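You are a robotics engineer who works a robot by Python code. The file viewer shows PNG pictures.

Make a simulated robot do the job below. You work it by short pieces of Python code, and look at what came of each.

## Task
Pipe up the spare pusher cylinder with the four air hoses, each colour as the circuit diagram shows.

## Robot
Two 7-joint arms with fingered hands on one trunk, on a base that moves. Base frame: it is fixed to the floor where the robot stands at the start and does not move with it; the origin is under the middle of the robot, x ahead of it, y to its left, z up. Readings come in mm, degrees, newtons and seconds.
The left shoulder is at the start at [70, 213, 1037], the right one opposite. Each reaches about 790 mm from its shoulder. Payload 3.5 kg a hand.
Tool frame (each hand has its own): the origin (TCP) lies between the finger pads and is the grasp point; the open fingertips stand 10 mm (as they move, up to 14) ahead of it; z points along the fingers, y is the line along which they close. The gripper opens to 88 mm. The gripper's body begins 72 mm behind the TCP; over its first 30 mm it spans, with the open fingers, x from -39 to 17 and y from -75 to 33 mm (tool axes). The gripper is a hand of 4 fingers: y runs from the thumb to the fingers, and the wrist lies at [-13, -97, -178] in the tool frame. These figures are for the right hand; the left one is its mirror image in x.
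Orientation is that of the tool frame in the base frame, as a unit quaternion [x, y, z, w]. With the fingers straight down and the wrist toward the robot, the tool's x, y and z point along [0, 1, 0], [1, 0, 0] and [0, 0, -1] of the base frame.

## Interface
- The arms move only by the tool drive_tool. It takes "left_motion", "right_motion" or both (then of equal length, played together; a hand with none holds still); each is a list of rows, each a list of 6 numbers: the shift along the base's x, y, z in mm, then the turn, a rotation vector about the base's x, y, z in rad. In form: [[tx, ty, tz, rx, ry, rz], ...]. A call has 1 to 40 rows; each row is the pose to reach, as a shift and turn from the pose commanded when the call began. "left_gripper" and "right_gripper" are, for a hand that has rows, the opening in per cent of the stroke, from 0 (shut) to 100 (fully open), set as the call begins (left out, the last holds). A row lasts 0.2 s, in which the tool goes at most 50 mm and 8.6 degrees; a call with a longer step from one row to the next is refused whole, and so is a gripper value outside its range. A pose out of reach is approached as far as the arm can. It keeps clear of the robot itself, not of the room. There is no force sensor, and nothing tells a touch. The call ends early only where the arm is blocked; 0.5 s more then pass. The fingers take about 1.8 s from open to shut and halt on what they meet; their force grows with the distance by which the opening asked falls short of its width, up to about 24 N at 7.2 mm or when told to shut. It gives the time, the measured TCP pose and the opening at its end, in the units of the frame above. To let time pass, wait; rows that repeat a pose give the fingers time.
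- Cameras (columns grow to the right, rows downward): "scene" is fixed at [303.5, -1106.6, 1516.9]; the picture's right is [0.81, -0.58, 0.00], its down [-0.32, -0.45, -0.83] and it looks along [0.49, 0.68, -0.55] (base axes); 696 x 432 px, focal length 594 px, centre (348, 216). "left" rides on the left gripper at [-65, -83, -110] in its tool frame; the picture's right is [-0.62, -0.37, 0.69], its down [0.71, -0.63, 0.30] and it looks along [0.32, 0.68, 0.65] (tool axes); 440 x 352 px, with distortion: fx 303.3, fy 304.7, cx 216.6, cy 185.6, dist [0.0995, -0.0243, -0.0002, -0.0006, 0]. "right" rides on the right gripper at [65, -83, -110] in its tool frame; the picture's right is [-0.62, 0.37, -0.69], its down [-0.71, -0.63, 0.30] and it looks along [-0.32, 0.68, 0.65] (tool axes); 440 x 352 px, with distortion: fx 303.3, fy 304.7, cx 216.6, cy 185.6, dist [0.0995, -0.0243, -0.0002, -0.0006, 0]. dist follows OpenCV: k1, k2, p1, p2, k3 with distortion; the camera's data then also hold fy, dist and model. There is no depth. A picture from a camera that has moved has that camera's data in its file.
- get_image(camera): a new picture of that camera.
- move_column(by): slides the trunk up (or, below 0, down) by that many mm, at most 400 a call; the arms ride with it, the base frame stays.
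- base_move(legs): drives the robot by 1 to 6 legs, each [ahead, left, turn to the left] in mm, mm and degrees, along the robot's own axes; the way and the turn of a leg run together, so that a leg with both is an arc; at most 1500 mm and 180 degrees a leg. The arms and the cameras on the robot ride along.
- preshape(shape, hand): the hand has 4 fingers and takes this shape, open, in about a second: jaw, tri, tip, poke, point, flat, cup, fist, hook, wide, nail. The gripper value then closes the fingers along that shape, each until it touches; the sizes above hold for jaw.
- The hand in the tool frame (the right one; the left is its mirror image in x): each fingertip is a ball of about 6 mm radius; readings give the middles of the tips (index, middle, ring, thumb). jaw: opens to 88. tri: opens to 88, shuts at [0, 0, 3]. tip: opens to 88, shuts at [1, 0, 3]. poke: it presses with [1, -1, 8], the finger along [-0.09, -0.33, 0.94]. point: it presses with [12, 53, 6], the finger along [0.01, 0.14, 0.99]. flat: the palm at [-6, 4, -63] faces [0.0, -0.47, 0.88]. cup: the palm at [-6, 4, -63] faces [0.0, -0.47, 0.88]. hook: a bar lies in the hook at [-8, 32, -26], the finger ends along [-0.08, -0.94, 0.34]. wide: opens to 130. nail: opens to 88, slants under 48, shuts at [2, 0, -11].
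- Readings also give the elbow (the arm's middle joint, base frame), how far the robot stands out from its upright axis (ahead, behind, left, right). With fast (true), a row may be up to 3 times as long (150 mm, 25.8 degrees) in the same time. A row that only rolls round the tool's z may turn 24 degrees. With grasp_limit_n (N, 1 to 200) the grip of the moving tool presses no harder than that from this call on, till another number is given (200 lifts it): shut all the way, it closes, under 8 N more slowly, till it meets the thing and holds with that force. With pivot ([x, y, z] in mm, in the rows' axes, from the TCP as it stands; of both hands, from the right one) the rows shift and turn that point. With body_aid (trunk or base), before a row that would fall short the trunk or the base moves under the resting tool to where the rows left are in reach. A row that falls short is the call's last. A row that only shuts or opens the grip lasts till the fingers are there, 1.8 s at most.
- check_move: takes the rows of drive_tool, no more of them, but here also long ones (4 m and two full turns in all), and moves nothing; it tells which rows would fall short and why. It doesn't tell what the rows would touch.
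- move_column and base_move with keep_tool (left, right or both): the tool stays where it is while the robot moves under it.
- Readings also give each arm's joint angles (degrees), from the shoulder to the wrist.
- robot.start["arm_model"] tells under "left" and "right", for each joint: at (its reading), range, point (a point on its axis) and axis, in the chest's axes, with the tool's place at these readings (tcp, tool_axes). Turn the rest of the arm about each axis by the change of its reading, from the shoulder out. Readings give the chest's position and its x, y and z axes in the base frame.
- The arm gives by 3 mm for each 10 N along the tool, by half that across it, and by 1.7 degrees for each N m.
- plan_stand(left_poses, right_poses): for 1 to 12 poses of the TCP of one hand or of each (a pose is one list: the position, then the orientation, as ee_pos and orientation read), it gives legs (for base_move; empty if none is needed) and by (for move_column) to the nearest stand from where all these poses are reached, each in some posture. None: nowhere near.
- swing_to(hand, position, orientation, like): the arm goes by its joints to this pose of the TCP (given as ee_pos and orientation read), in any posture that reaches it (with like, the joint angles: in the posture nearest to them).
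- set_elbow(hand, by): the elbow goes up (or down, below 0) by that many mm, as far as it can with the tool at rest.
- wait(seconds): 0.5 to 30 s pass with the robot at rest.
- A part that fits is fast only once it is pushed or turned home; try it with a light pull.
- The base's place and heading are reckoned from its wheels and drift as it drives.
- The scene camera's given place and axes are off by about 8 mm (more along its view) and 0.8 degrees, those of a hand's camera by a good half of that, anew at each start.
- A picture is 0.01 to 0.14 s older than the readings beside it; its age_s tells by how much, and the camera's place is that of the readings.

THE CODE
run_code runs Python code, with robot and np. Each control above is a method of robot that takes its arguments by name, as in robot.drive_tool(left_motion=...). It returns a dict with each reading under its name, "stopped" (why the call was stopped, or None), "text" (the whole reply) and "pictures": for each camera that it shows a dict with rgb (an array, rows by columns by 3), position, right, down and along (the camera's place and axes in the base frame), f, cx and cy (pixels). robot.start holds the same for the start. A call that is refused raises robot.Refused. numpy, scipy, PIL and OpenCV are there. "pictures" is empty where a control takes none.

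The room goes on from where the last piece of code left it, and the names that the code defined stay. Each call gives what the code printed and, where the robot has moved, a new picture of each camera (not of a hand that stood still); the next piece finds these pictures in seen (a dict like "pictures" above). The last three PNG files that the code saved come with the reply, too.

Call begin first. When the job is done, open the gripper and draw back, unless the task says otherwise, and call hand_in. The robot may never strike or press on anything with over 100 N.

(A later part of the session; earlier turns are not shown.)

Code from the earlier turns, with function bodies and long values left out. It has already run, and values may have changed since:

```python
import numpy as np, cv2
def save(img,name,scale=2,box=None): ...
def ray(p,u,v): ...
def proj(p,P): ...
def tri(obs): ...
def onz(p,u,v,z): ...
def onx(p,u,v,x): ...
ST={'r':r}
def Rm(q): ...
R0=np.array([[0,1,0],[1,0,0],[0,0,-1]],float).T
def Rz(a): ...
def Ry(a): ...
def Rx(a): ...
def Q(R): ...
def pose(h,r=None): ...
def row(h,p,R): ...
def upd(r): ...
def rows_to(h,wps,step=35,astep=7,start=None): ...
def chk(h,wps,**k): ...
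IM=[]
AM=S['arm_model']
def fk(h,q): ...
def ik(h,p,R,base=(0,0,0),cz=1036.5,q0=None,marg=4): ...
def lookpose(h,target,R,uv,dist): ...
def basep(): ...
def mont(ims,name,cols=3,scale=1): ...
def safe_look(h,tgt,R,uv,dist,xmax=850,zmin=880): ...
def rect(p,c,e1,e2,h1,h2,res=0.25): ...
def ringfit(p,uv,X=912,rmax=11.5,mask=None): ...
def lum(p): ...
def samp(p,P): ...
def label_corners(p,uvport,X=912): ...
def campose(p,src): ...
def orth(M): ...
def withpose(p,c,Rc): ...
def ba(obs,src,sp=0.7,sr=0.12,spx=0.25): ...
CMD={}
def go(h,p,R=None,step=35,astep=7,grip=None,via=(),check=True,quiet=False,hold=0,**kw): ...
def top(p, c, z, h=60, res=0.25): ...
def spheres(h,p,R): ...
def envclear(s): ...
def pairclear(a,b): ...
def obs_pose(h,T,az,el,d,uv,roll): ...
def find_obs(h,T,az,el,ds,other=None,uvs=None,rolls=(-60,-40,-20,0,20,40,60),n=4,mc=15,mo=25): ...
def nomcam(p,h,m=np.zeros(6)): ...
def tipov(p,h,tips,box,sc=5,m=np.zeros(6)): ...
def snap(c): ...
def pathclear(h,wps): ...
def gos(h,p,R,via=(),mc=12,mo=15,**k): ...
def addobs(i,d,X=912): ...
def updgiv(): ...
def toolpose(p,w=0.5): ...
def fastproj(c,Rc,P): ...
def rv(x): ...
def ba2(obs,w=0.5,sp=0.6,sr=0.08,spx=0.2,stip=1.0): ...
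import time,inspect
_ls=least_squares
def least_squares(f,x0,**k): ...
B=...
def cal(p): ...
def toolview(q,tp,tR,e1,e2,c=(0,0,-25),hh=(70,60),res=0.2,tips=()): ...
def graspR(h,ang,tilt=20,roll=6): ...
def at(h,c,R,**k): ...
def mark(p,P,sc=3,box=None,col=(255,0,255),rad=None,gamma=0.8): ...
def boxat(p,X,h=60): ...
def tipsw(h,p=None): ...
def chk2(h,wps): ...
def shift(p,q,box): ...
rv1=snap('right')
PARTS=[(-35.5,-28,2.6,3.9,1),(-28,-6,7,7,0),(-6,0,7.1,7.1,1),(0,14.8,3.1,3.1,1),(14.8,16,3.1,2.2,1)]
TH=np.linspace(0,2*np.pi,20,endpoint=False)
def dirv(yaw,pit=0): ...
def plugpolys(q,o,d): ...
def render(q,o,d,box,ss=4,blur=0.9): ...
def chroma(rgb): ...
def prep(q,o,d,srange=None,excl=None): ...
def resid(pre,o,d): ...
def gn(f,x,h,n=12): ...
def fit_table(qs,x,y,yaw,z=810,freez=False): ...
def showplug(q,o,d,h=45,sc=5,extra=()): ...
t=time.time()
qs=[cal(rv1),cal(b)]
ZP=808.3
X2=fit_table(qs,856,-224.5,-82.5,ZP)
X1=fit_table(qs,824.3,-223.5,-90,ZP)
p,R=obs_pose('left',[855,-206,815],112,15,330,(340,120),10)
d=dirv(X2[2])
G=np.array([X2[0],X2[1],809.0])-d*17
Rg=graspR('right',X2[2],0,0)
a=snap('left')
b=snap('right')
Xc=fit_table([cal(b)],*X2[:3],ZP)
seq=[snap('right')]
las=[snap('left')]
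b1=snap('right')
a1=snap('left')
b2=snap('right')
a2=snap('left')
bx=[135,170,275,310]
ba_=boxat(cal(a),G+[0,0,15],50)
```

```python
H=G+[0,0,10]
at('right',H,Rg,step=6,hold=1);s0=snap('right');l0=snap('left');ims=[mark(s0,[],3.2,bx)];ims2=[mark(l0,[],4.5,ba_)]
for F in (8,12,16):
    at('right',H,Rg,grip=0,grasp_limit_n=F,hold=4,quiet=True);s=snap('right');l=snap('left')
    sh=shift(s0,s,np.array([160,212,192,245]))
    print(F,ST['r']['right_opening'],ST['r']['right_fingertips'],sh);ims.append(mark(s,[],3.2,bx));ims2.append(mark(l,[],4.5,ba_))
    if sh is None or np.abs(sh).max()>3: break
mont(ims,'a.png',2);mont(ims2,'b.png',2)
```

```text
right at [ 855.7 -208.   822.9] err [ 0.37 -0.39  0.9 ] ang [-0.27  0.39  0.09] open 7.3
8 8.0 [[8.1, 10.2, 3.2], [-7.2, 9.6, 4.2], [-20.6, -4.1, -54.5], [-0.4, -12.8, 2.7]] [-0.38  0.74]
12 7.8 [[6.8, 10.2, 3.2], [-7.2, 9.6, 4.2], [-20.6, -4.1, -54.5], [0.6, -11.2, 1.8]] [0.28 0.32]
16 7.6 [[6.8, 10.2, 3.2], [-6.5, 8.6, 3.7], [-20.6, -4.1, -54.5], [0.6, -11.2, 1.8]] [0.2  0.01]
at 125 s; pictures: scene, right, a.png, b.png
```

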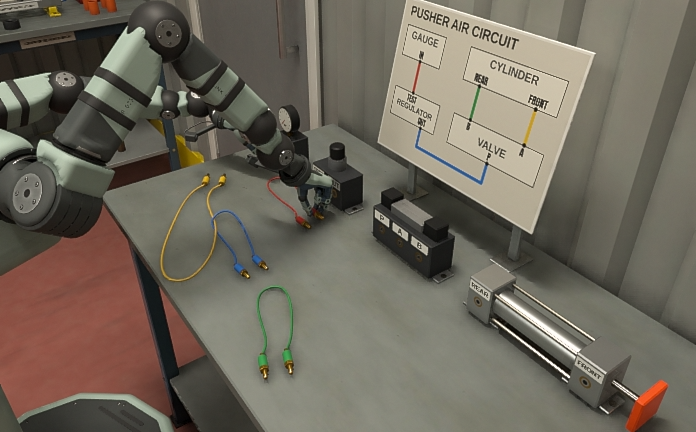

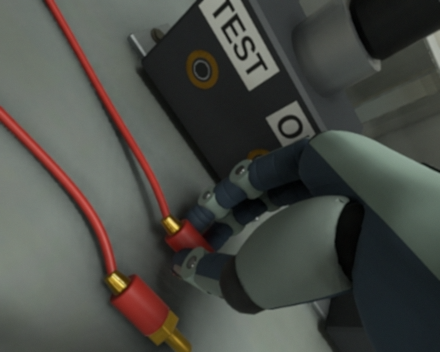

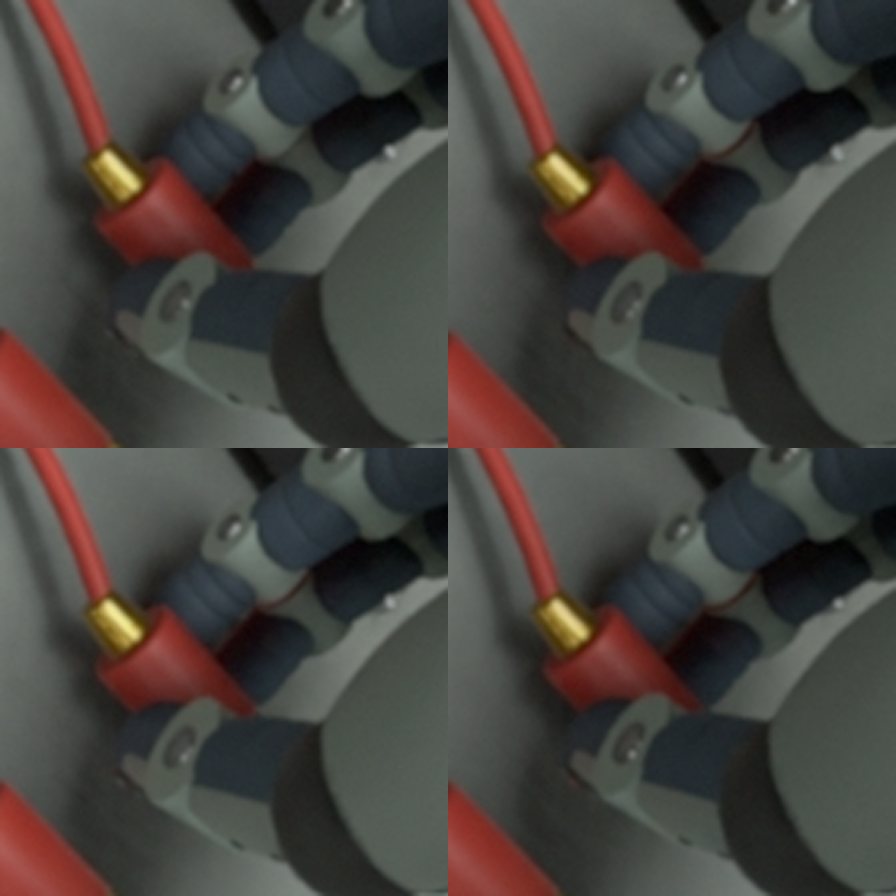

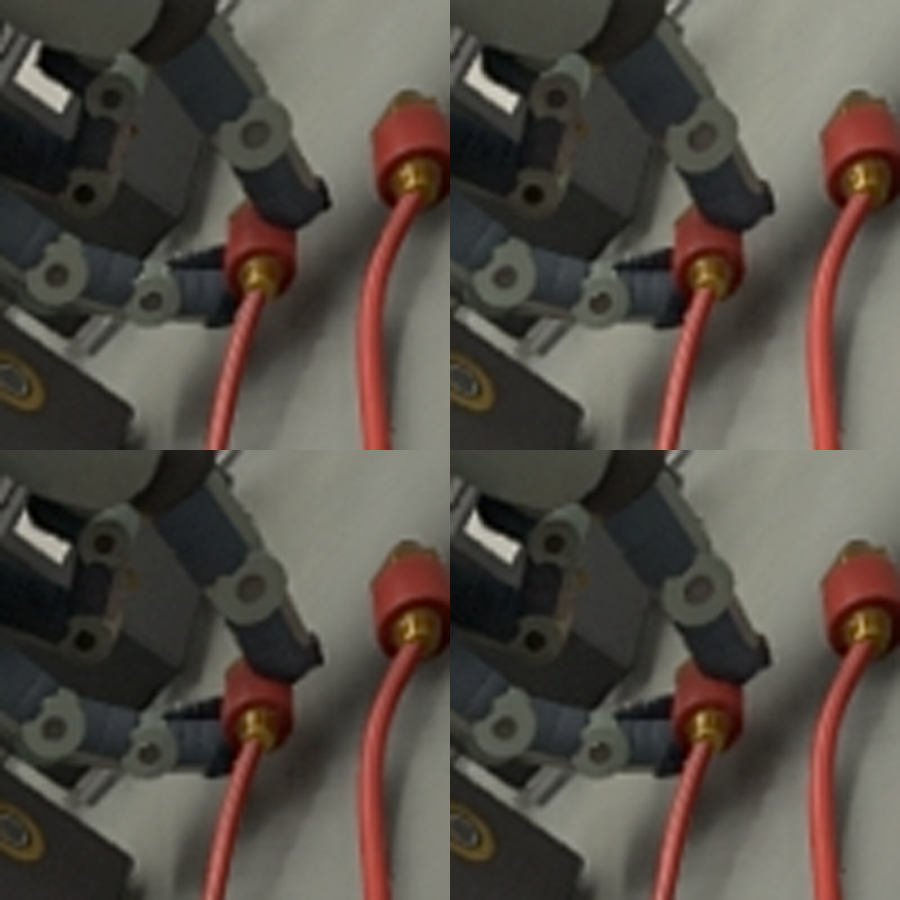

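```python
def ikbest(h,p,R,base,cz=1036.5,n=4):
    best=None;rng=np.random.default_rng(0);rg=np.array(AM[h]['range'])
    for k in range(n):
        q0=np.array(AM[h]['at']) if k==0 else np.array([rng.uniform(60,160),rng.uniform(0,90),rng.uniform(-90,90),rng.uniform(30,100),rng.uniform(-60,60),rng.uniform(-70,0),rng.uniform(-90,90)])
        q,e,pts=ik(h,p,R,base,cz,q0,marg=8);mg=np.minimum(q-rg[:,0],rg[:,1]-q).min()
        sc=e*10-mg+(50 if pts[3,2]<950 else 0)
        if best is None or sc<best[0]:best=(sc,q,e,pts)
    return best[1:]
for hd in (15,30,45,60):
    for dy in (-100,50,200):
        q,e,pts=ikbest('right',[895,dy,843],Rz(-90)@R0,(245,0,hd));print('right-B hd',hd,'dy',dy,round(e,1),q.round(),pts[3].round())
for hd in (-15,-30,-45):
    for dy in (100,-50):
        q,e,pts=ikbest('left',[895,dy,843],Rz(90)@R0,(245,0,hd));print('left-B hd',hd,'dy',dy,round(e,1),q.round(),pts[3].round())
```

```text
right-B hd 15 dy -100 5.4 [103. -15. -12.  37.  66. -71.  52.] [ 622.  -46. 1076.]
right-B hd 15 dy 50 54.7 [  95.  -14.  -20.   10.  -76. -103. -164.] [ 629.  -53. 1038.]
right-B hd 15 dy 200 132.7 [  98.  -15.  -11.   10.  -72.  -92. -164.] [ 624.  -44. 1048.]
right-B hd 30 dy -100 0.0 [121.   3.  -5.  71.  56. -52.  69.] [ 651.  -34. 1163.]
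right-B hd 30 dy 50 0.0 [ 98. -15. -29.  32.  56. -91.  68.] [ 628.   49. 1054.]
right-B hd 30 dy 200 39.7 [  94.  -15.  -26.   10.   -5. -101.  133.] [ 628.   50. 1031.]
right-B hd 45 dy -100 0.0 [132.  18. -18.  89.  49. -43.  76.] [ 673.  -17. 1203.]
right-B hd 45 dy 50 0.0 [120.  -3. -27.  74.  20. -68. 102.] [ 630.   89. 1163.]
right-B hd 45 dy 200 0.0 [  96.   -2.  -30.   18.    6. -104.  121.] [ 654.  105. 1042.]
right-B hd 60 dy -100 0.0 [132.  18. -55. 101.  10. -41.  91.] [ 669.   81. 1206.]
right-B hd 60 dy 50 0.0 [127.  10. -39.  89.  16. -58. 102.] [ 642.  130. 1191.]
right-B hd 60 dy 200 0.0 [112.   5. -29.  57.  24. -81. 105.] [ 637.  174. 1126.]
left-B hd -15 dy 100 5.8 [103. -15. -11.  37.  66. -70.  52.] [ 622.   46. 1077.]
left-B hd -15 dy -50 54.8 [  95.  -14.  -20.   10.  -76. -102. -164.] [ 629.   54. 1038.]
left-B hd -30 dy 100 0.0 [121.   3.  -5.  71.  56. -52.  69.] [ 651.   34. 1163.]
left-B hd -30 dy -50 0.0 [ 97. -15. -30.  30.  57. -92.  66.] [ 629.  -48. 1049.]
left-B hd -45 dy 100 0.0 [132.  18. -18.  89.  49. -43.  76.] [ 673.   17. 1204.]
left-B hd -45 dy -50 0.0 [116.   5.  -7.  63.  65. -62.  69.] [ 660.  -69. 1142.]
at 125 s; pictures: none, as the robot has not moved
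```

```python
print('hub',tri([(cal(IM[18]),274,156),(cal(IM[19]),78,25),(cal(IM[17]),200,114),(cal(IM[16]),273,16)]))
print('needle tip',tri([(cal(IM[18]),272,188),(cal(IM[19]),105,63),(cal(IM[17]),221,124),(cal(IM[16]),263,52)]))
print('knob top',tri([(cal(IM[2]),215,150),(cal(IM[4]),295,57),(cal(IM[3]),263,80)]))
for dist in (0,):
    for nm,R in (('A0',graspR('right',0,0,0)),('A20',graspR('right',0,20,0))):
        print(nm,chk2('right',[(H+[-20,0,50],Rg),(np.array([830,-50,880]),R),(np.array([870,29,843]),R),(np.array([895,29,843]),R)]))
```

```text
hub (array([930.34,  29.04, 921.16]), [2.05, 0.84, 0.92, 0.56])
needle tip (array([929.94,  45.32, 907.05]), [1.32, 2.79, 1.21, 1.15])
knob top (array([ 942.13, -171.9 ,  933.38]), [0.59, 0.54, 1.01])
A0 (18, 'every row is in reach')
A20 (19, 'every row is in reach')
at 125 s; pictures: scene
```

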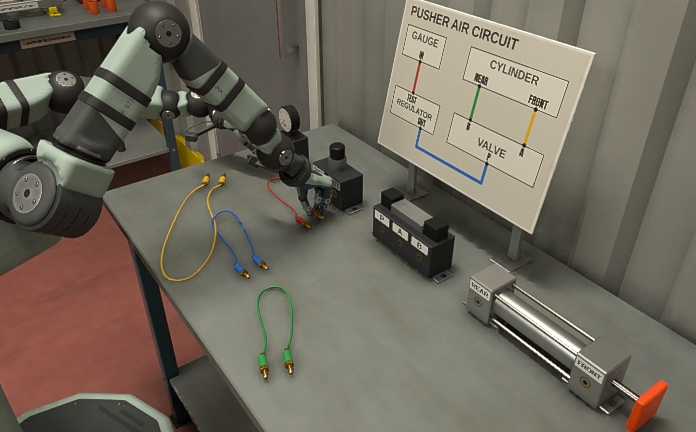

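```python
Ri=graspR('right',0,0,0);PORT={k:v.copy() for k,v in B['L'].items() if '(' not in k}
pre=PORT['IN']+[-17-16-15,0,0]
so=spheres('right',pre+[10,0,3],Ri)
for az,el in((100,12),(110,25),(125,15),(115,45),(130,50)):
    print(az,el);o=find_obs('left',PORT['IN']+[-15,0,0],az,el,(170,200,230,260,290),so,n=2,rolls=(-30,0,20,40,60,80))
```

```text
100 12
110 25
(260, (300, 90), 80, 52, 37, array([903.24, 124.74, 955.65])) [  94.   -1.   49.   19.  -34.  -59. -131.]
(260, (240, 80), 80, 46, 32, array([914.88, 133.53, 943.69])) [ 101.   -3.   24.   27.  -45.  -38. -121.]
125 15
(200, (350, 90), 40, 32, 28, array([926.04, 124.38, 895.74])) [ 86.  -2.  57.  21. -25. -42. -94.]
(230, (350, 90), 40, 60, 49, array([909.41, 148.12, 903.5 ])) [ 92.   6.  49.  33. -32. -35. -89.]
115 45
(290, (240, 80), 80, 51, 30, array([914.12, 116.64, 990.11])) [ 112.  -13.   16.   25.  -31.  -50. -116.]
(290, (300, 90), 80, 57, 37, array([904.91, 103.4 , 999.89])) [ 106.  -11.   37.   16.  -18.  -65. -127.]
130 50
(290, (350, 90), 80, 66, 41, array([ 895.78,   86.37, 1016.26])) [119. -11.  24.  35. -26. -47. -98.]
(290, (300, 90), 80, 58, 29, array([ 894.65,   91.82, 1004.86])) [ 122.  -15.   18.   39.  -24.  -45. -102.]
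at 125 s; pictures: none, as the robot has not moved
```

```python
T=PORT['IN']+[-15,0,0]
v1=obs_pose('left',T,124,15,210,(350,90),40);v2=obs_pose('left',T,128,48,290,(340,90),80)
gos('left',v1[0]+[-50,70,40],v1[1],via=[(CMD['left'][0]+[-50,20,50],CMD['left'][1])])
at('right',H+[-10,0,35],Rg,step=10,grasp_limit_n=12,grip=0)
at('right',pre,Ri,via=[(np.array([830,-80,865]),Ri)],step=20,astep=6,hold=2)
gos('left',*v1,hold=3);a1=snap('left');b=snap('right')
gos('left',*v2,via=[(v1[0]+[-20,20,50],v1[1])],hold=3);a2=snap('left')
tp,R=toolpose(b);o=tp+R@[-17,-1,2];d=R@[-1,0,0]
mont([showplug(cal(q),o,d,55,4,[PORT['IN']]) for q in (a1,a2,b)],'a.png',3)
mont([a1['rgb'],a2['rgb']],'b.png',2,1.5)
```

```text
left at [873.4 201.6 938.7] err [ 1.11 -0.29  0.37] ang [ 0.11  0.09 -0.01] open 16.6
right at [ 846.  -208.3  857.7] err [ 0.67 -0.69  0.7 ] ang [-0.26  0.23  0.09] open 6.9
right at [865.   30.3 844.6] err [0.08 0.86 1.67] ang [ 0.    0.11 -0.34] open 6.9
left at [924.1 132.3 899.5] err [1.81 0.41 1.17] ang [-0.02  0.17 -0.07] open 16.6
left at [ 893.4   90.9 1011.9] err [-0.21 -0.93 -0.34] ang [-0.16  0.02  0.04] open 16.6
at 138 s; pictures: scene, right, left, a.png, b.png
```

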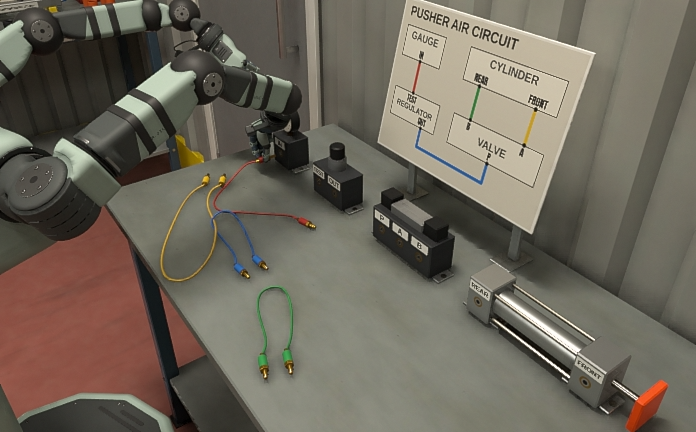

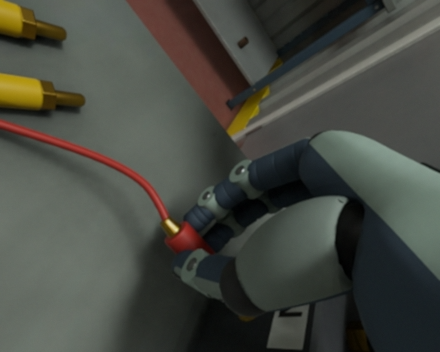

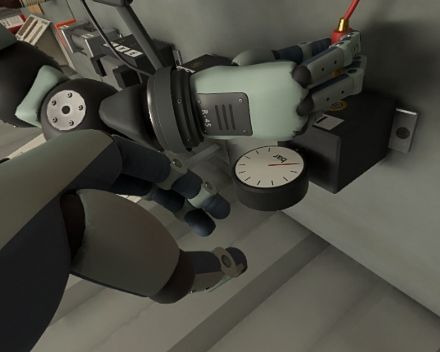

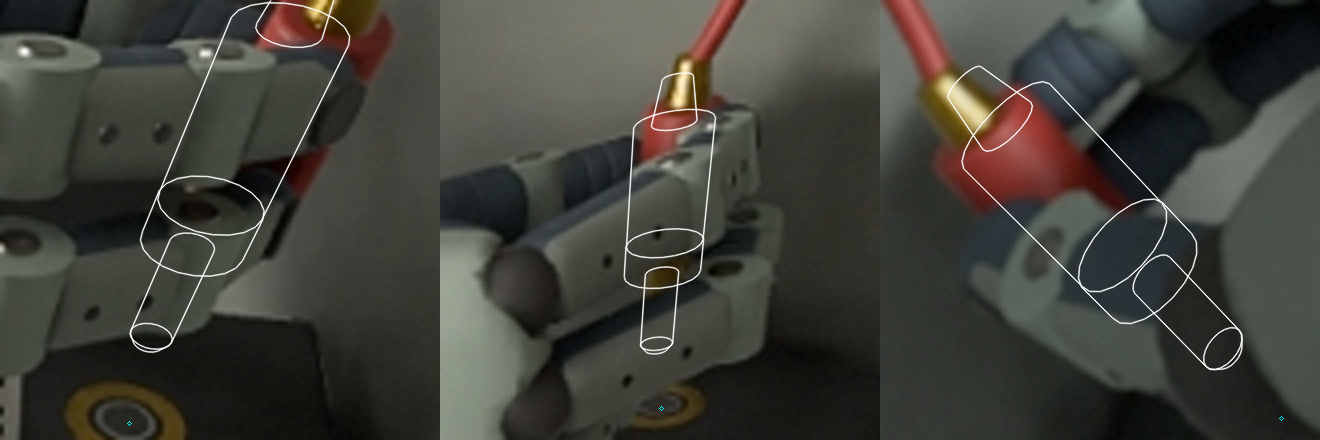

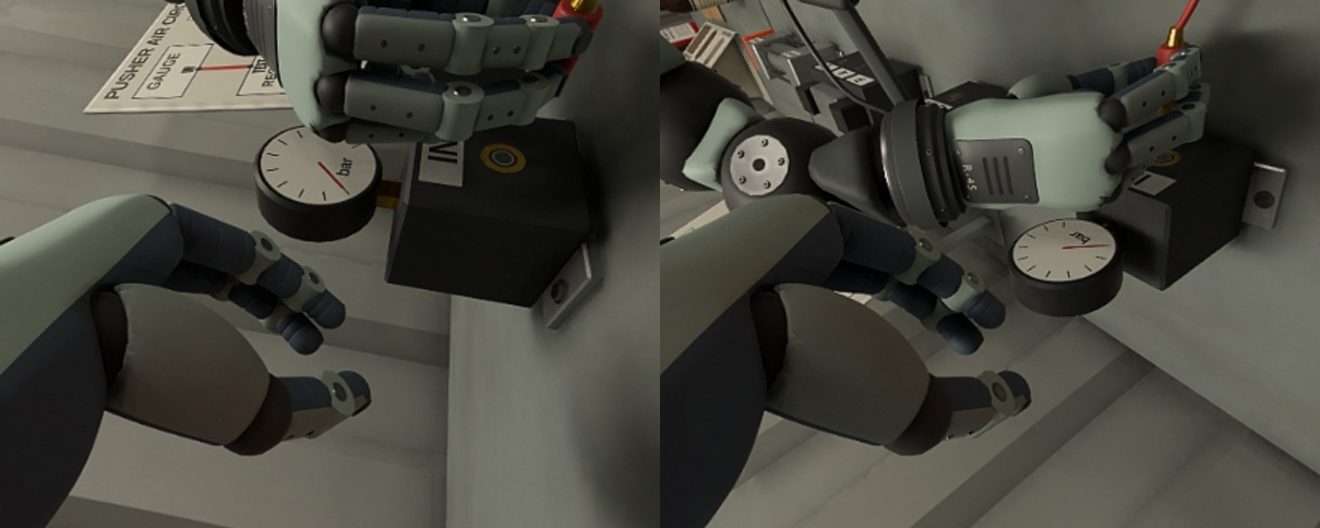

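```python
gos('left',v1[0]+[-70,70,50],v1[1],via=[(v2[0]+[-30,60,0],v2[1])])
C=np.array([815,10,880.]);HV=[]
for ang in (45,):
    R=graspR('right',ang,0,0);at('right',C,R,via=[(pre+[-30,0,10],Ri)],hold=2)
so=spheres('right',*pose('right'))
for az,el in((120,5),(115,30),(100,15),(130,10)):
    print(az,el);o=find_obs('left',C+dirv(45)*15,az,el,(170,200,230,260,290),so,n=2,rolls=(-30,0,20,40,60,80))
```

```text
left at [851.6 201.9 950.4] err [-0.69  0.01  2.07] ang [-0.04  0.27 -0.1 ] open 16.6
right at [815.4   9.7 882.8] err [ 0.4 -0.3 -0.2] ang [ 0.19 -0.17 -0.08] open 8.8
120 5
(170, (350, 90), 20, 36, 39, array([878.4 , 100.77, 892.96])) [ 89.   9.  56.  45. -33. -32. -78.]
(170, (350, 90), 0, 34, 53, array([875.33, 102.  , 863.18])) [ 83.   7.  64.  37. -25. -41. -66.]
115 30
(170, (350, 90), 0, 20, 42, array([881.04,  99.93, 884.04])) [ 91. -10.  54.  11.   0. -61. -71.]
(170, (350, 90), -30, 34, 60, array([853.21, 108.52, 850.18])) [ 91.  -5.  51.  20.  -0. -60. -43.]
100 15
(230, (240, 80), 60, 58, 26, array([877.11, 116.07, 938.2 ])) [  99.    3.   44.   32.  -38.  -54. -117.]
(230, (300, 90), 80, 77, 29, array([849.18, 103.48, 970.96])) [  97.    8.   47.   38.  -53.  -53. -124.]
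130 10
(170, (350, 90), 20, 50, 34, array([864.51, 107.72, 896.66])) [102.  14.  46.  68. -28. -11. -77.]
(170, (300, 90), 0, 44, 32, array([854.61, 100.07, 861.8 ])) [ 99.  12.  47.  60. -22. -22. -65.]
at 144 s; pictures: scene, right, left
```

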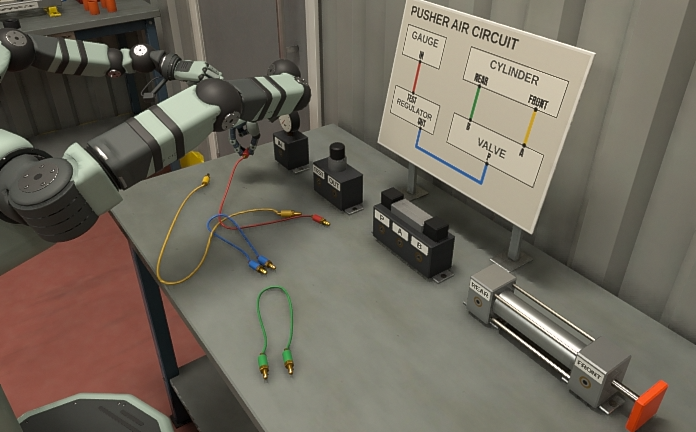

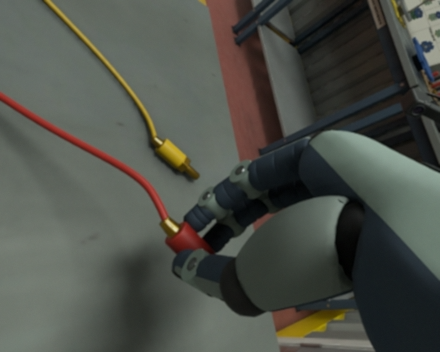

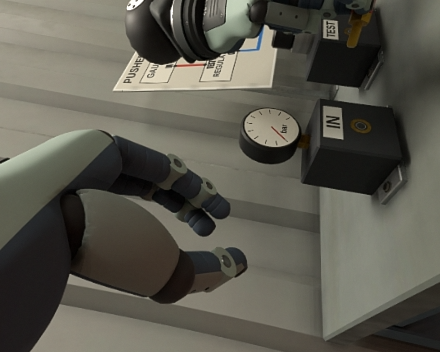

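```python
s=snap('scene');save(s['rgb'],'a.png',6,(145,130,350,300))
s2=snap('scene');print(np.abs(s['rgb'].astype(int)-s2['rgb']).max())
save(seen['left']['rgb'],'b.png',6,(290,0,420,90))
```

```text
202
at 149 s; pictures: a.png, b.png
```

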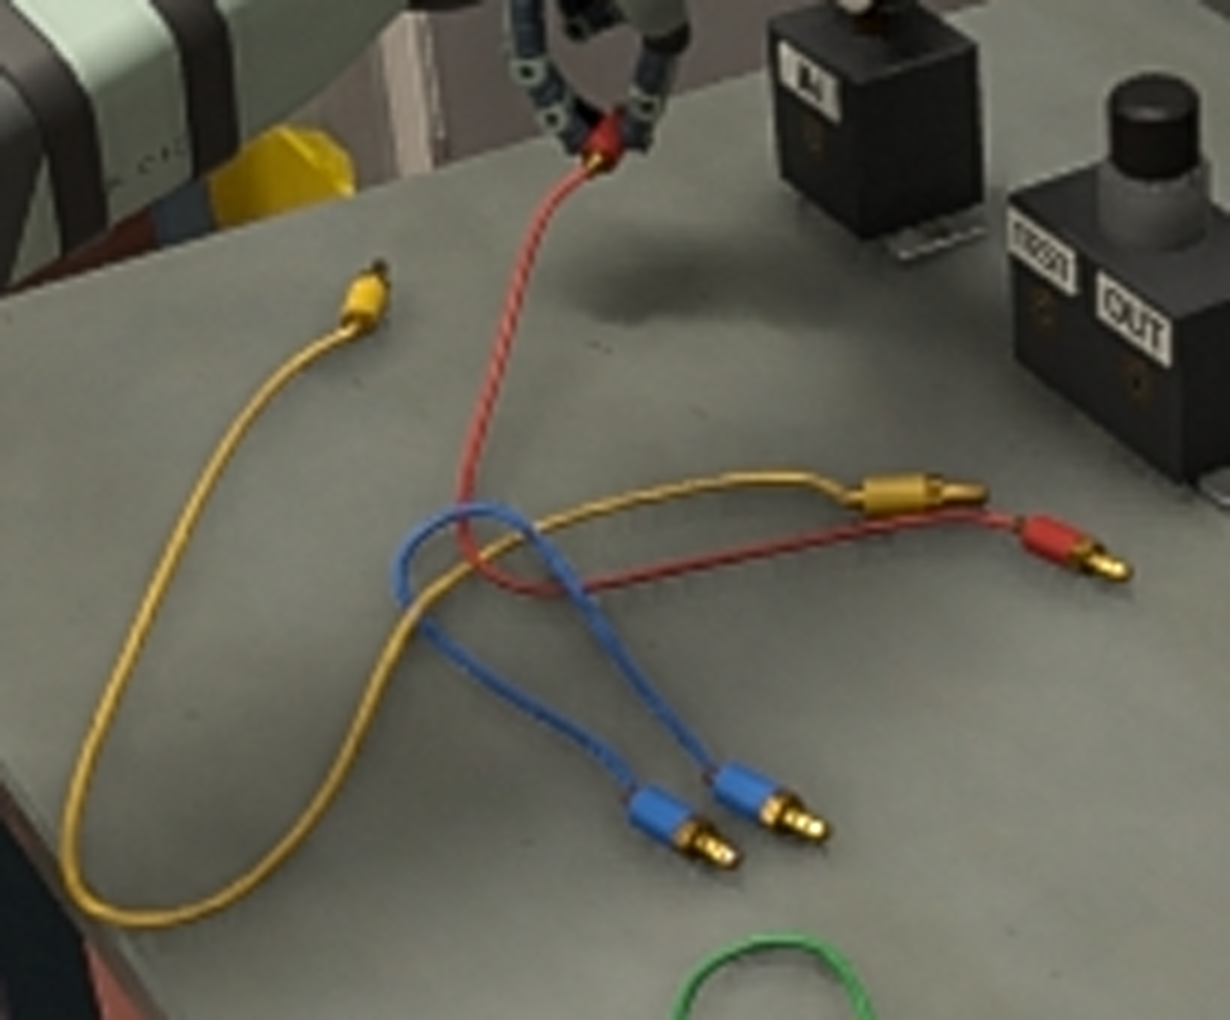

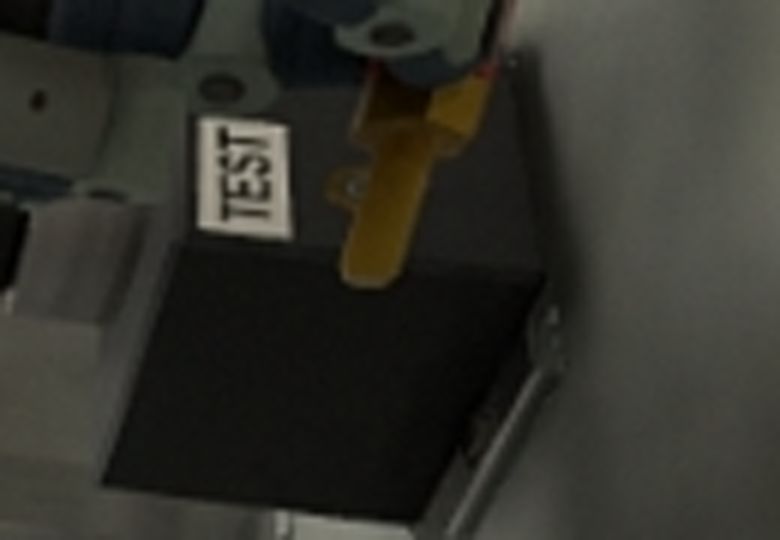

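```python
ims=[s['rgb'],s2['rgb']]
for k in range(4):
    upd(robot.wait(seconds=0.5));ims.append(snap('scene')['rgb'])
mont([i[130:330,120:370] for i in ims],'a.png',3,2);print(ST['r']['time_s'],ST['r']['right_opening'])
```

```text
151.0 8.0
at 151 s; pictures: scene, a.png
```

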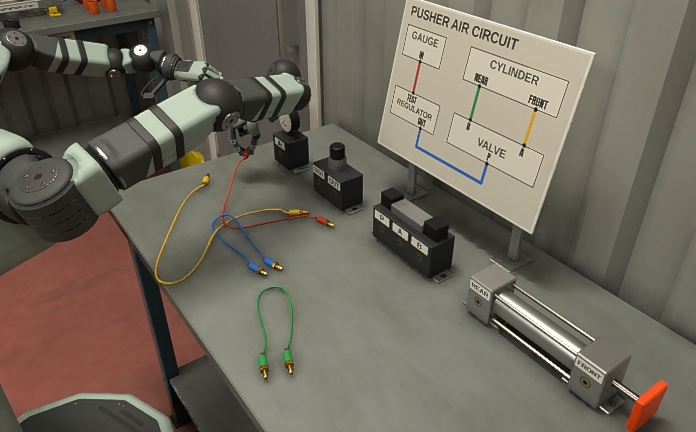

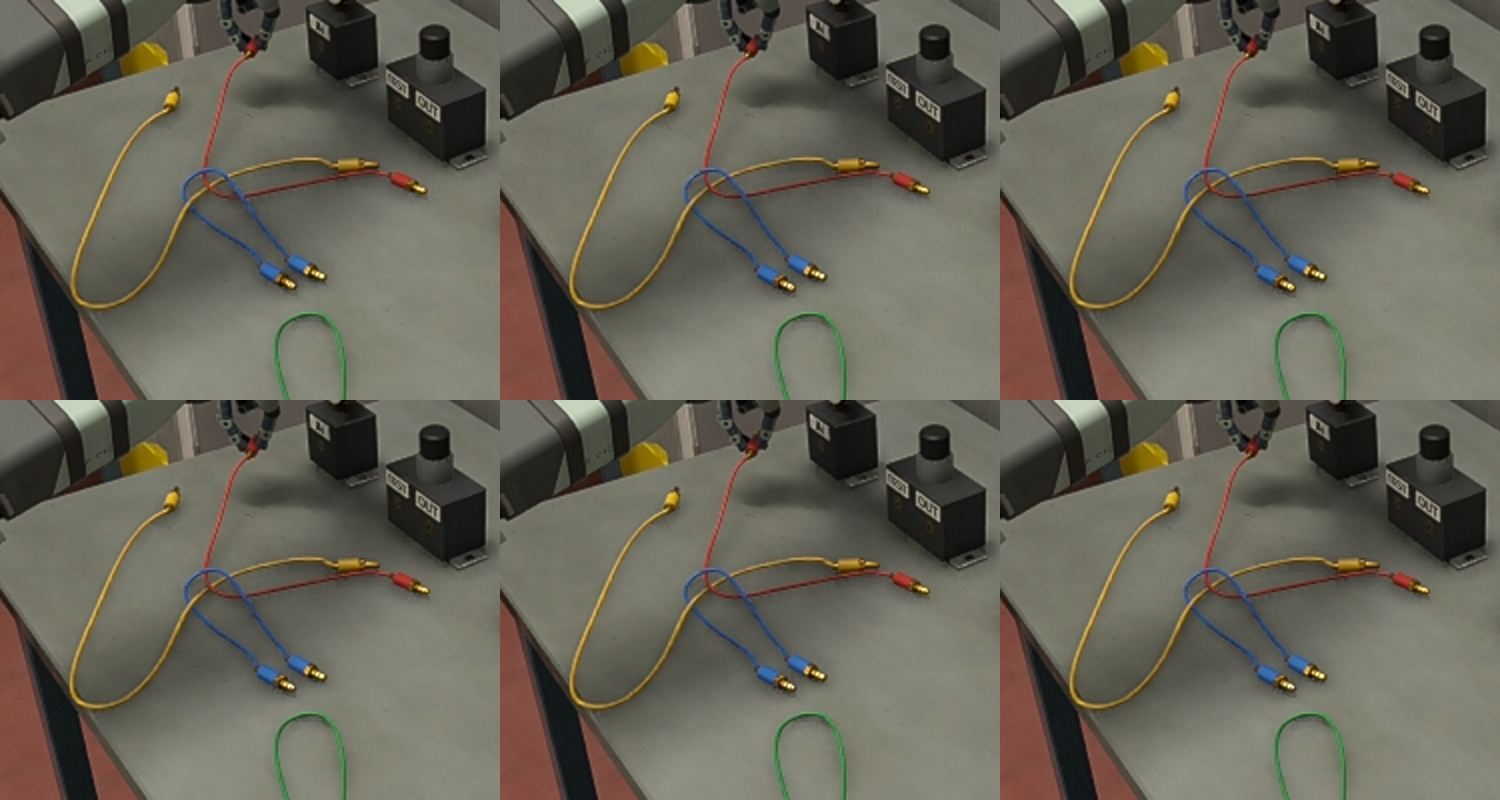

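```python
T=C+dirv(45)*15
w1=obs_pose('left',T,118,5,180,(340,110),20);w2=obs_pose('left',T,112,32,200,(340,110),5)
for w in (w1,w2): print(ik('left',*w,basep(),q0=ST['r']['left_joint angles'])[:2],envclear(spheres('left',*w)),pairclear(spheres('left',*w),so))
gos('left',*w1,hold=3);h1=snap('left');hb=snap('right')
try:
    gos('left',*w2,hold=3)
except RuntimeError:
    w2=obs_pose('left',T,118,28,200,(340,110),-10);gos('left',*w2,hold=3)
h2=snap('left')
tp,R=toolpose(hb);o=tp+R@[-14,-2,3];d=R@[-1,0,0]
mont([showplug(cal(q),o,d,55,4) for q in (h1,h2,hb)],'a.png',3)
```

```text
(array([ 86.48,   8.17,  60.6 ,  38.82, -34.09, -42.14, -80.84]), np.float64(0.000524016835719413)) 41.83595651503309 34.38105860588706
(array([ 94.19,  -8.87,  55.38,  11.22,   0.04, -67.68, -79.98]), np.float64(6.3519050503563035)) 29.986485188062765 33.72556180189959
left at [872.2  99.5 900.9] err [0.71 0.51 1.38] ang [-0.22  0.33  0.03] open 16.6
NOT MOVED: left hand would fall short: row 5, 6, 7, 8 (row 5: the arm is stretched; short by 2.0 mm and 5.0 degrees; no clear posture reaches the last pose from here; it does with the base 100.0 mm ahead and 0.0 to the left; it does with the tool turned by [13.0, -25.0, 10.0] degrees about the base axes; with body_aid the robot looks for a place from which the rows are in reach)
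left fingertips at the last pose, as now bent (base frame): [[876.0, 90.0, 913.0], [888.0, 97.0, 915.0], [884.0, 134.0, 955.0], [869.0, 119.0, 905.0]]
left at [857.  121.3 889.1] err [-0.2   1.2  -0.95] ang [-0.2   0.05 -0.02] open 16.6
at 155 s; pictures: scene, left, a.png
```

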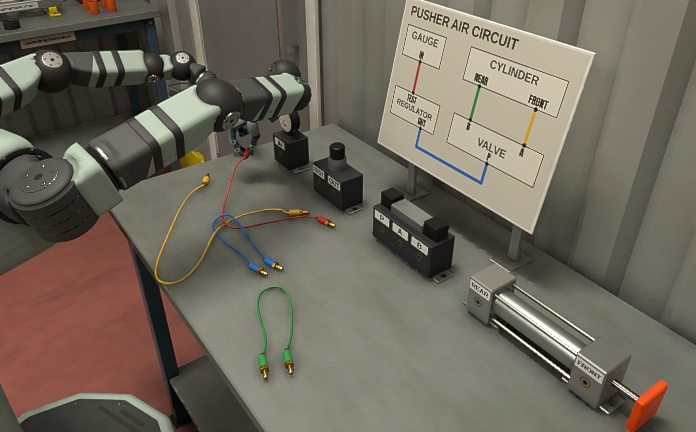

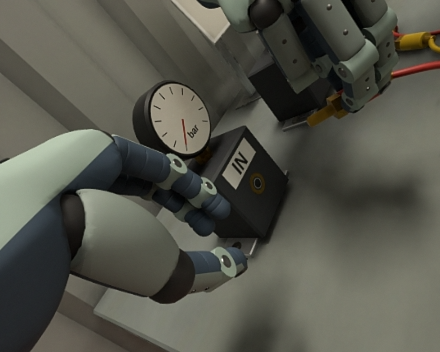

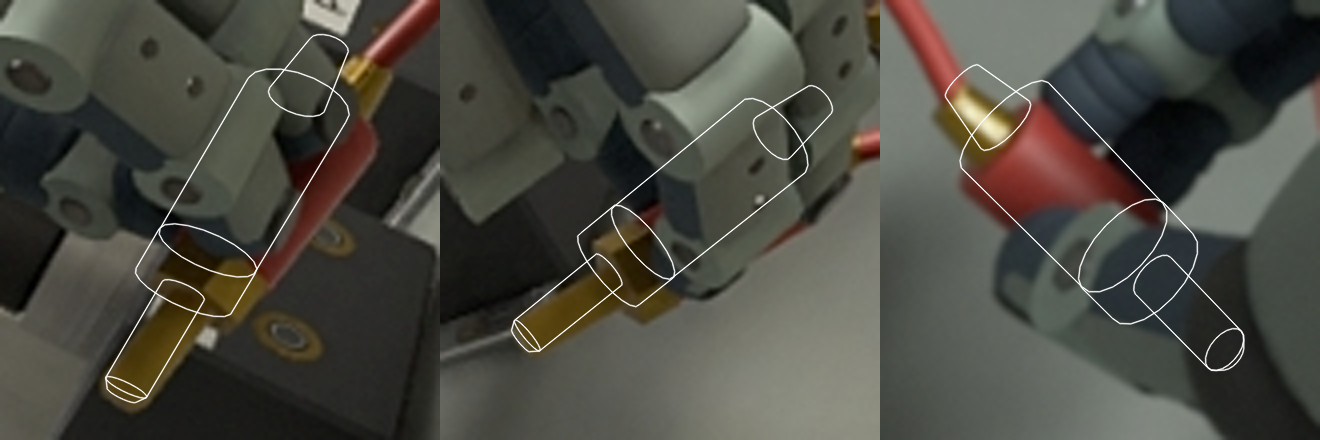

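```python
def smask(q,o,d,ranges):
    H,W=q['rgb'].shape[:2];ss=np.arange(-45,30,0.5);uv=proj(q,o+ss[:,None]*d)
    yy,xx=np.mgrid[:H,:W];box=(max(0,int(uv[:,0].min())-30),max(0,int(uv[:,1].min())-30),min(W,int(uv[:,0].max())+30),min(H,int(uv[:,1].max())+30))
    sub=(slice(box[1],box[3]),slice(box[0],box[2]))
    D=(xx[sub][...,None]-uv[:,0])**2+(yy[sub][...,None]-uv[:,1])**2;s=ss[D.argmin(-1)]
    keep=np.zeros(s.shape,bool)
    for a,b in ranges: keep|=(s>=a)&(s<=b)
    ex=np.ones((H,W),bool);ex[sub]=~keep;return ex
def fit_free(views,o,yaw,pit,reps=3,prior=None):
    X=np.r_[o,yaw,pit]
    for rep in range(reps):
        d=dirv(X[3],X[4]);pres=[]
        for v in views:
            ex=smask(v[0],X[:3],d,v[1])
            if len(v)>2: ex|=v[2]
            pres.append(prep(v[0],X[:3],d,excl=ex))
        def f(v):
            r=[resid(p,v[:3],dirv(v[3],v[4])) for p in pres]
            if prior is not None: r.append(prior(v))
            return np.concatenate(r)
        X=gn(f,X,[.3,.3,.3,1,1])
    return X
def fit_pts(obs,o,yaw,pit):
    s=_ls(lambda v:np.concatenate([proj(q,v[:3]+dirv(v[3],v[4])*s_)[0]-uv for q,s_,uv in obs]),np.r_[o,yaw,pit]);return s.x,s.fun
def unz(q,o,d,xy,h=55,sc=4):
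    box=np.array(boxat(q,o-d*10,h));return box[:2]+(np.array(xy)+0.5)/sc-0.5
c1,c2,cb=cal(h1),cal(h2),cal(hb)
obs=[(c1,16,unz(c1,o,d,(122,400))),(c1,-35.5,unz(c1,o,d,(370,66))),(c2,16,unz(c2,o,d,(525-440,337))),(cb,-35.5,unz(cb,o,d,(955-880,100)))]
X,rs=fit_pts(obs,o,45,0);print(X,rs)
X=fit_free([(c1,[(-2,25)]),(c2,[(-3,25)]),(cb,[(-36,-24)])],X[:3],X[3],X[4]);print(X)
o,d=X[:3],dirv(X[3],X[4]);print('in tool',R.T@(o-tp),R.T@d,hb['r']['right_fingertips'])
mont([showplug(q,o,d,55,4) for q in (c1,c2,cb)],'a.png',3)
```

```text
[826.04  21.28 879.28  45.85   6.91] [-0.97 -0.74 -0.83  0.66 -1.2   2.28 -2.05 -2.14]
[826.29  20.5  878.94  44.72   7.4 ]
in tool [-14.64  -0.82   4.87] [-0.99 -0.   -0.12] [[6.4, 9.0, 2.9], [-6.0, 9.2, 2.6], [-20.6, -4.1, -54.5], [-0.2, -10.5, 2.0]]
at 155 s; pictures: a.png
```

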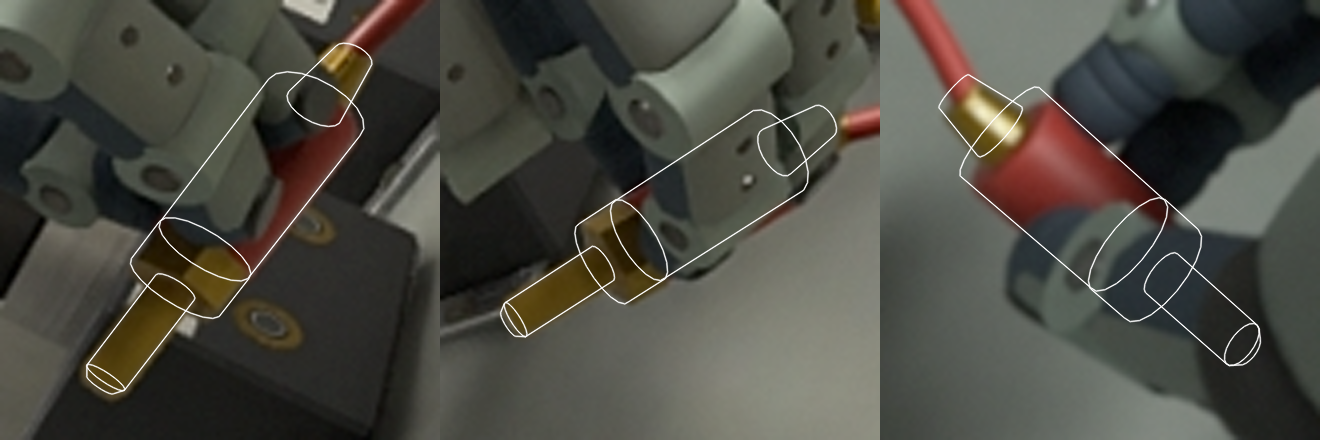

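```python
ot,dt=R.T@(o-tp),R.T@d
print([(p['id'],p['cam']) for p in IM[-32:]])
ids=[p['id'] for p in IM if p['cam']=='right' and p['id']>=b1['id']-200 and p['r']['right_opening']<9 and p['id']>=s0['id']-4];print(ids)
out=[]
for i in ids:
    q=IM[i];l=IM[i+1] if IM[i+1]['cam']=='left' else None
    print(i,q['r']['time_s'],shift(IM[ids[1]],q,np.array([160,212,192,245])))
    if l is not None and len(out)<4 and i in ids[:2]+ids[4:6]:
        t_,R_=toolpose(q);tips=[t_+R_@np.array(t) for t in q['r']['right_fingertips']]
        im=showplug(cal(l),t_+R_@ot,R_@dt,30,8,tips);out.append(im)
mont(out,'a.png',2)
```

```text
[(43, 'right'), (44, 'left'), (45, 'right'), (46, 'left'), (47, 'right'), (48, 'left'), (49, 'right'), (50, 'left'), (51, 'right'), (52, 'left'), (53, 'right'), (54, 'left'), (55, 'right'), (56, 'left'), (57, 'right'), (58, 'left'), (59, 'right'), (60, 'left'), (61, 'right'), (62, 'left'), (63, 'left'), (64, 'right'), (65, 'left'), (66, 'scene'), (67, 'scene'), (68, 'scene'), (69, 'scene'), (70, 'scene'), (71, 'scene'), (72, 'left'), (73, 'right'), (74, 'left')]
[51, 53, 55, 57, 59, 61, 64, 73]
51 118.8 [ 0.9  -0.04]
53 120.3 [0. 0.]
55 121.3 [ 0.   -0.01]
57 122.3 [-0.36  0.74]
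59 123.4 [0.27 0.33]
61 124.5 [0.2  0.02]
64 134.9 [-1.45  0.8 ]
73 152.5 [-2.51  3.18]
at 155 s; pictures: a.png
```

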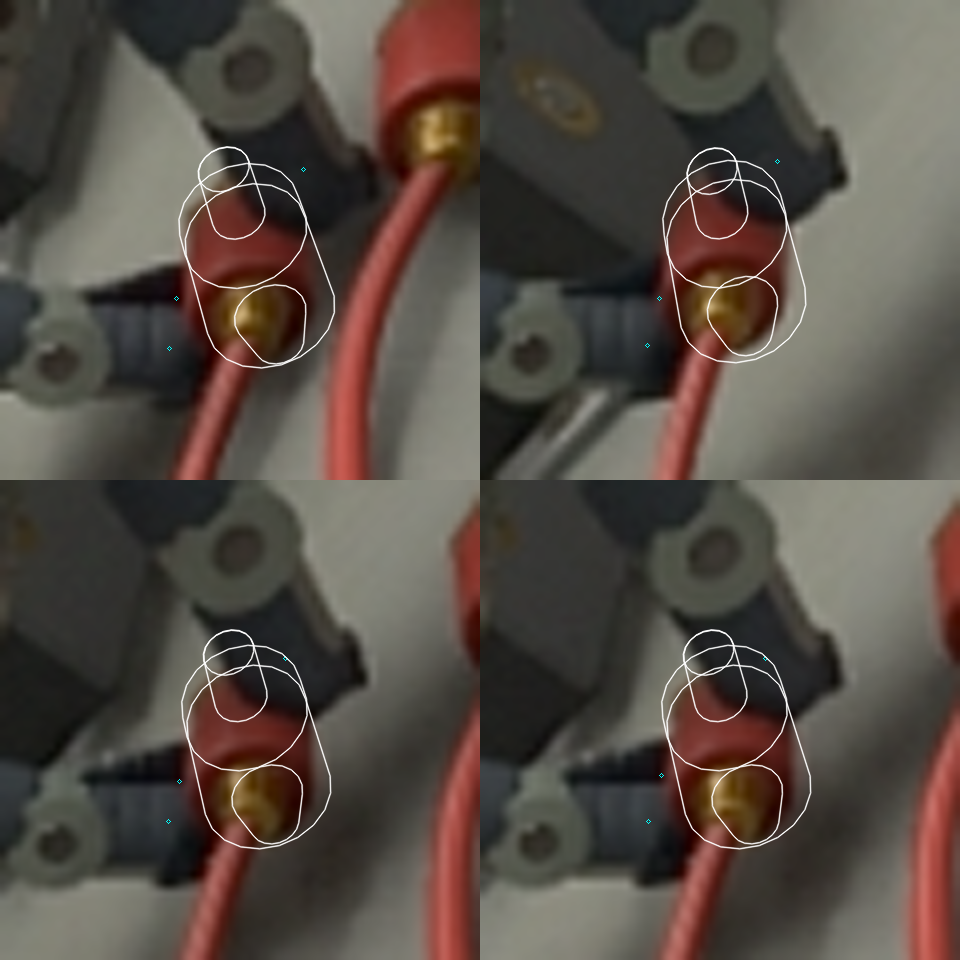

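```python
gos('left',np.array([760,230,960.]),CMD['left'][1],via=[(CMD['left'][0]+[-30,50,40],CMD['left'][1])])
Rd=graspR('right',-15,0,0);D=np.array([850,45,810.])
at('right',D+[0,0,20],Rd,via=[(np.array([850,45,880.]),graspR('right',10,0,0))],step=15,astep=5)
at('right',D+[0,0,1],Rd,step=5,hold=2);print(ST['r']['right_fingertips'],ST['r']['right_opening'])
at('right',D+[0,0,1],Rd,grip=24,hold=5);p1=snap('right')
upd(robot.wait(seconds=1));p2=snap('right')
mont([p1['rgb'],p2['rgb']],'a.png',2,1.5)
```

```text
left at [758.4 231.4 961.2] err [-1.6  1.4  1.2] ang [-0.2   0.05 -0.02] open 16.6
right at [849.3  45.4 833.2] err [-0.7  0.4  0.2] ang [ 0.08 -0.24  0.3 ] open 6.1
right at [850.5  46.2 819.7] err [0.5 1.2 5.7] ang [ 0.27 -0.61  0.3 ] open 0.1
[[6.5, 2.1, 3.0], [-8.4, -0.7, -0.4], [-20.7, -6.0, -51.7], [1.3, -5.0, 0.9]] 0.1
right at [850.6  44.8 814.1] err [ 0.6 -0.2  0.1] ang [ 0.21 -0.14  0.18] open 22.1
at 166 s; pictures: scene, right, left, a.png
```

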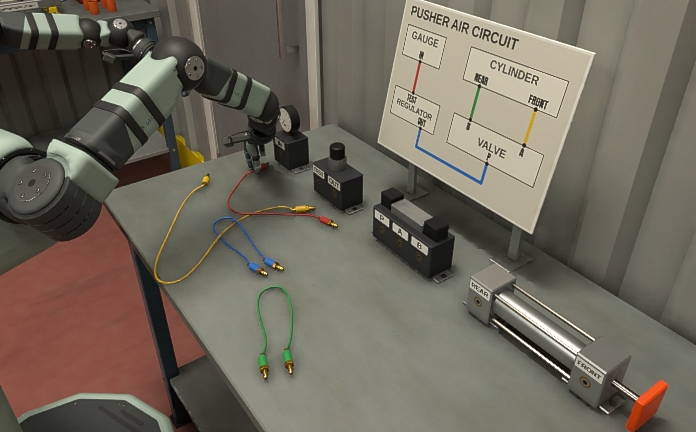

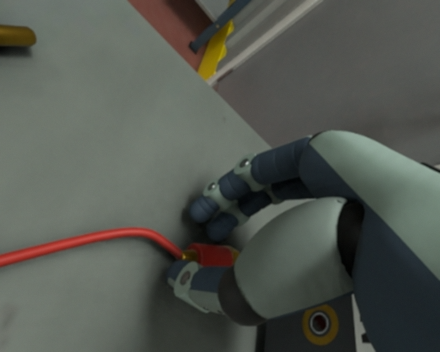

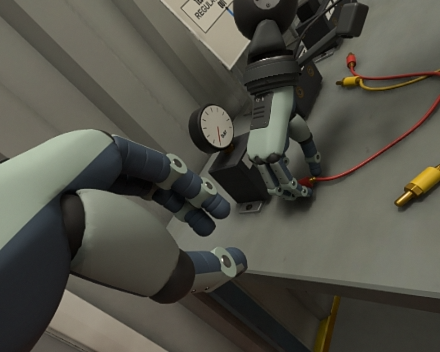

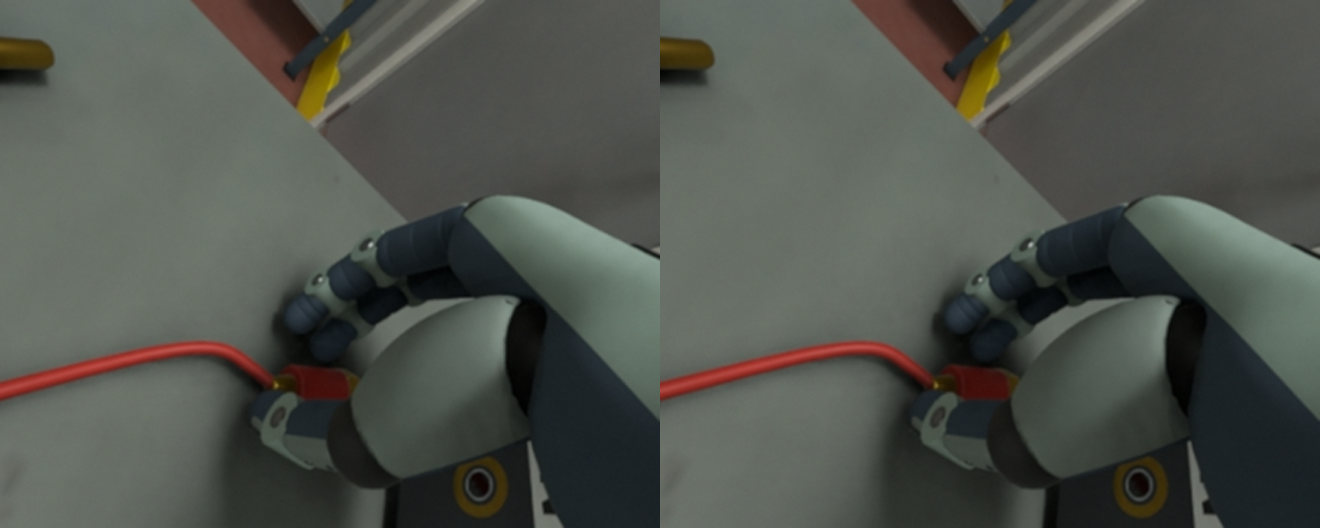

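```python
at('right',D+[0,0,40],Rd,step=10)
gos('right',np.array([770,-120,960.]),Rz(50)@R0,via=[(np.array([820,20,900.]),Rd)],hold=2)
p1=snap('right');s=snap('scene');l=snap('left')
save(s['rgb'],'a.png',6,(145,130,350,300));save(p1['rgb'],'b.png',2.5)
```

```text
right at [851.3  45.1 852.7] err [ 1.3  0.1 -0.3] ang [ 0.2  -0.26  0.18] open 22.1
right at [ 767.3 -121.3  962.8] err [-2.7 -1.3  2.8] ang [ 0.18 -0.19  0.12] open 22.1
at 170 s; pictures: scene, right, a.png, b.png
```

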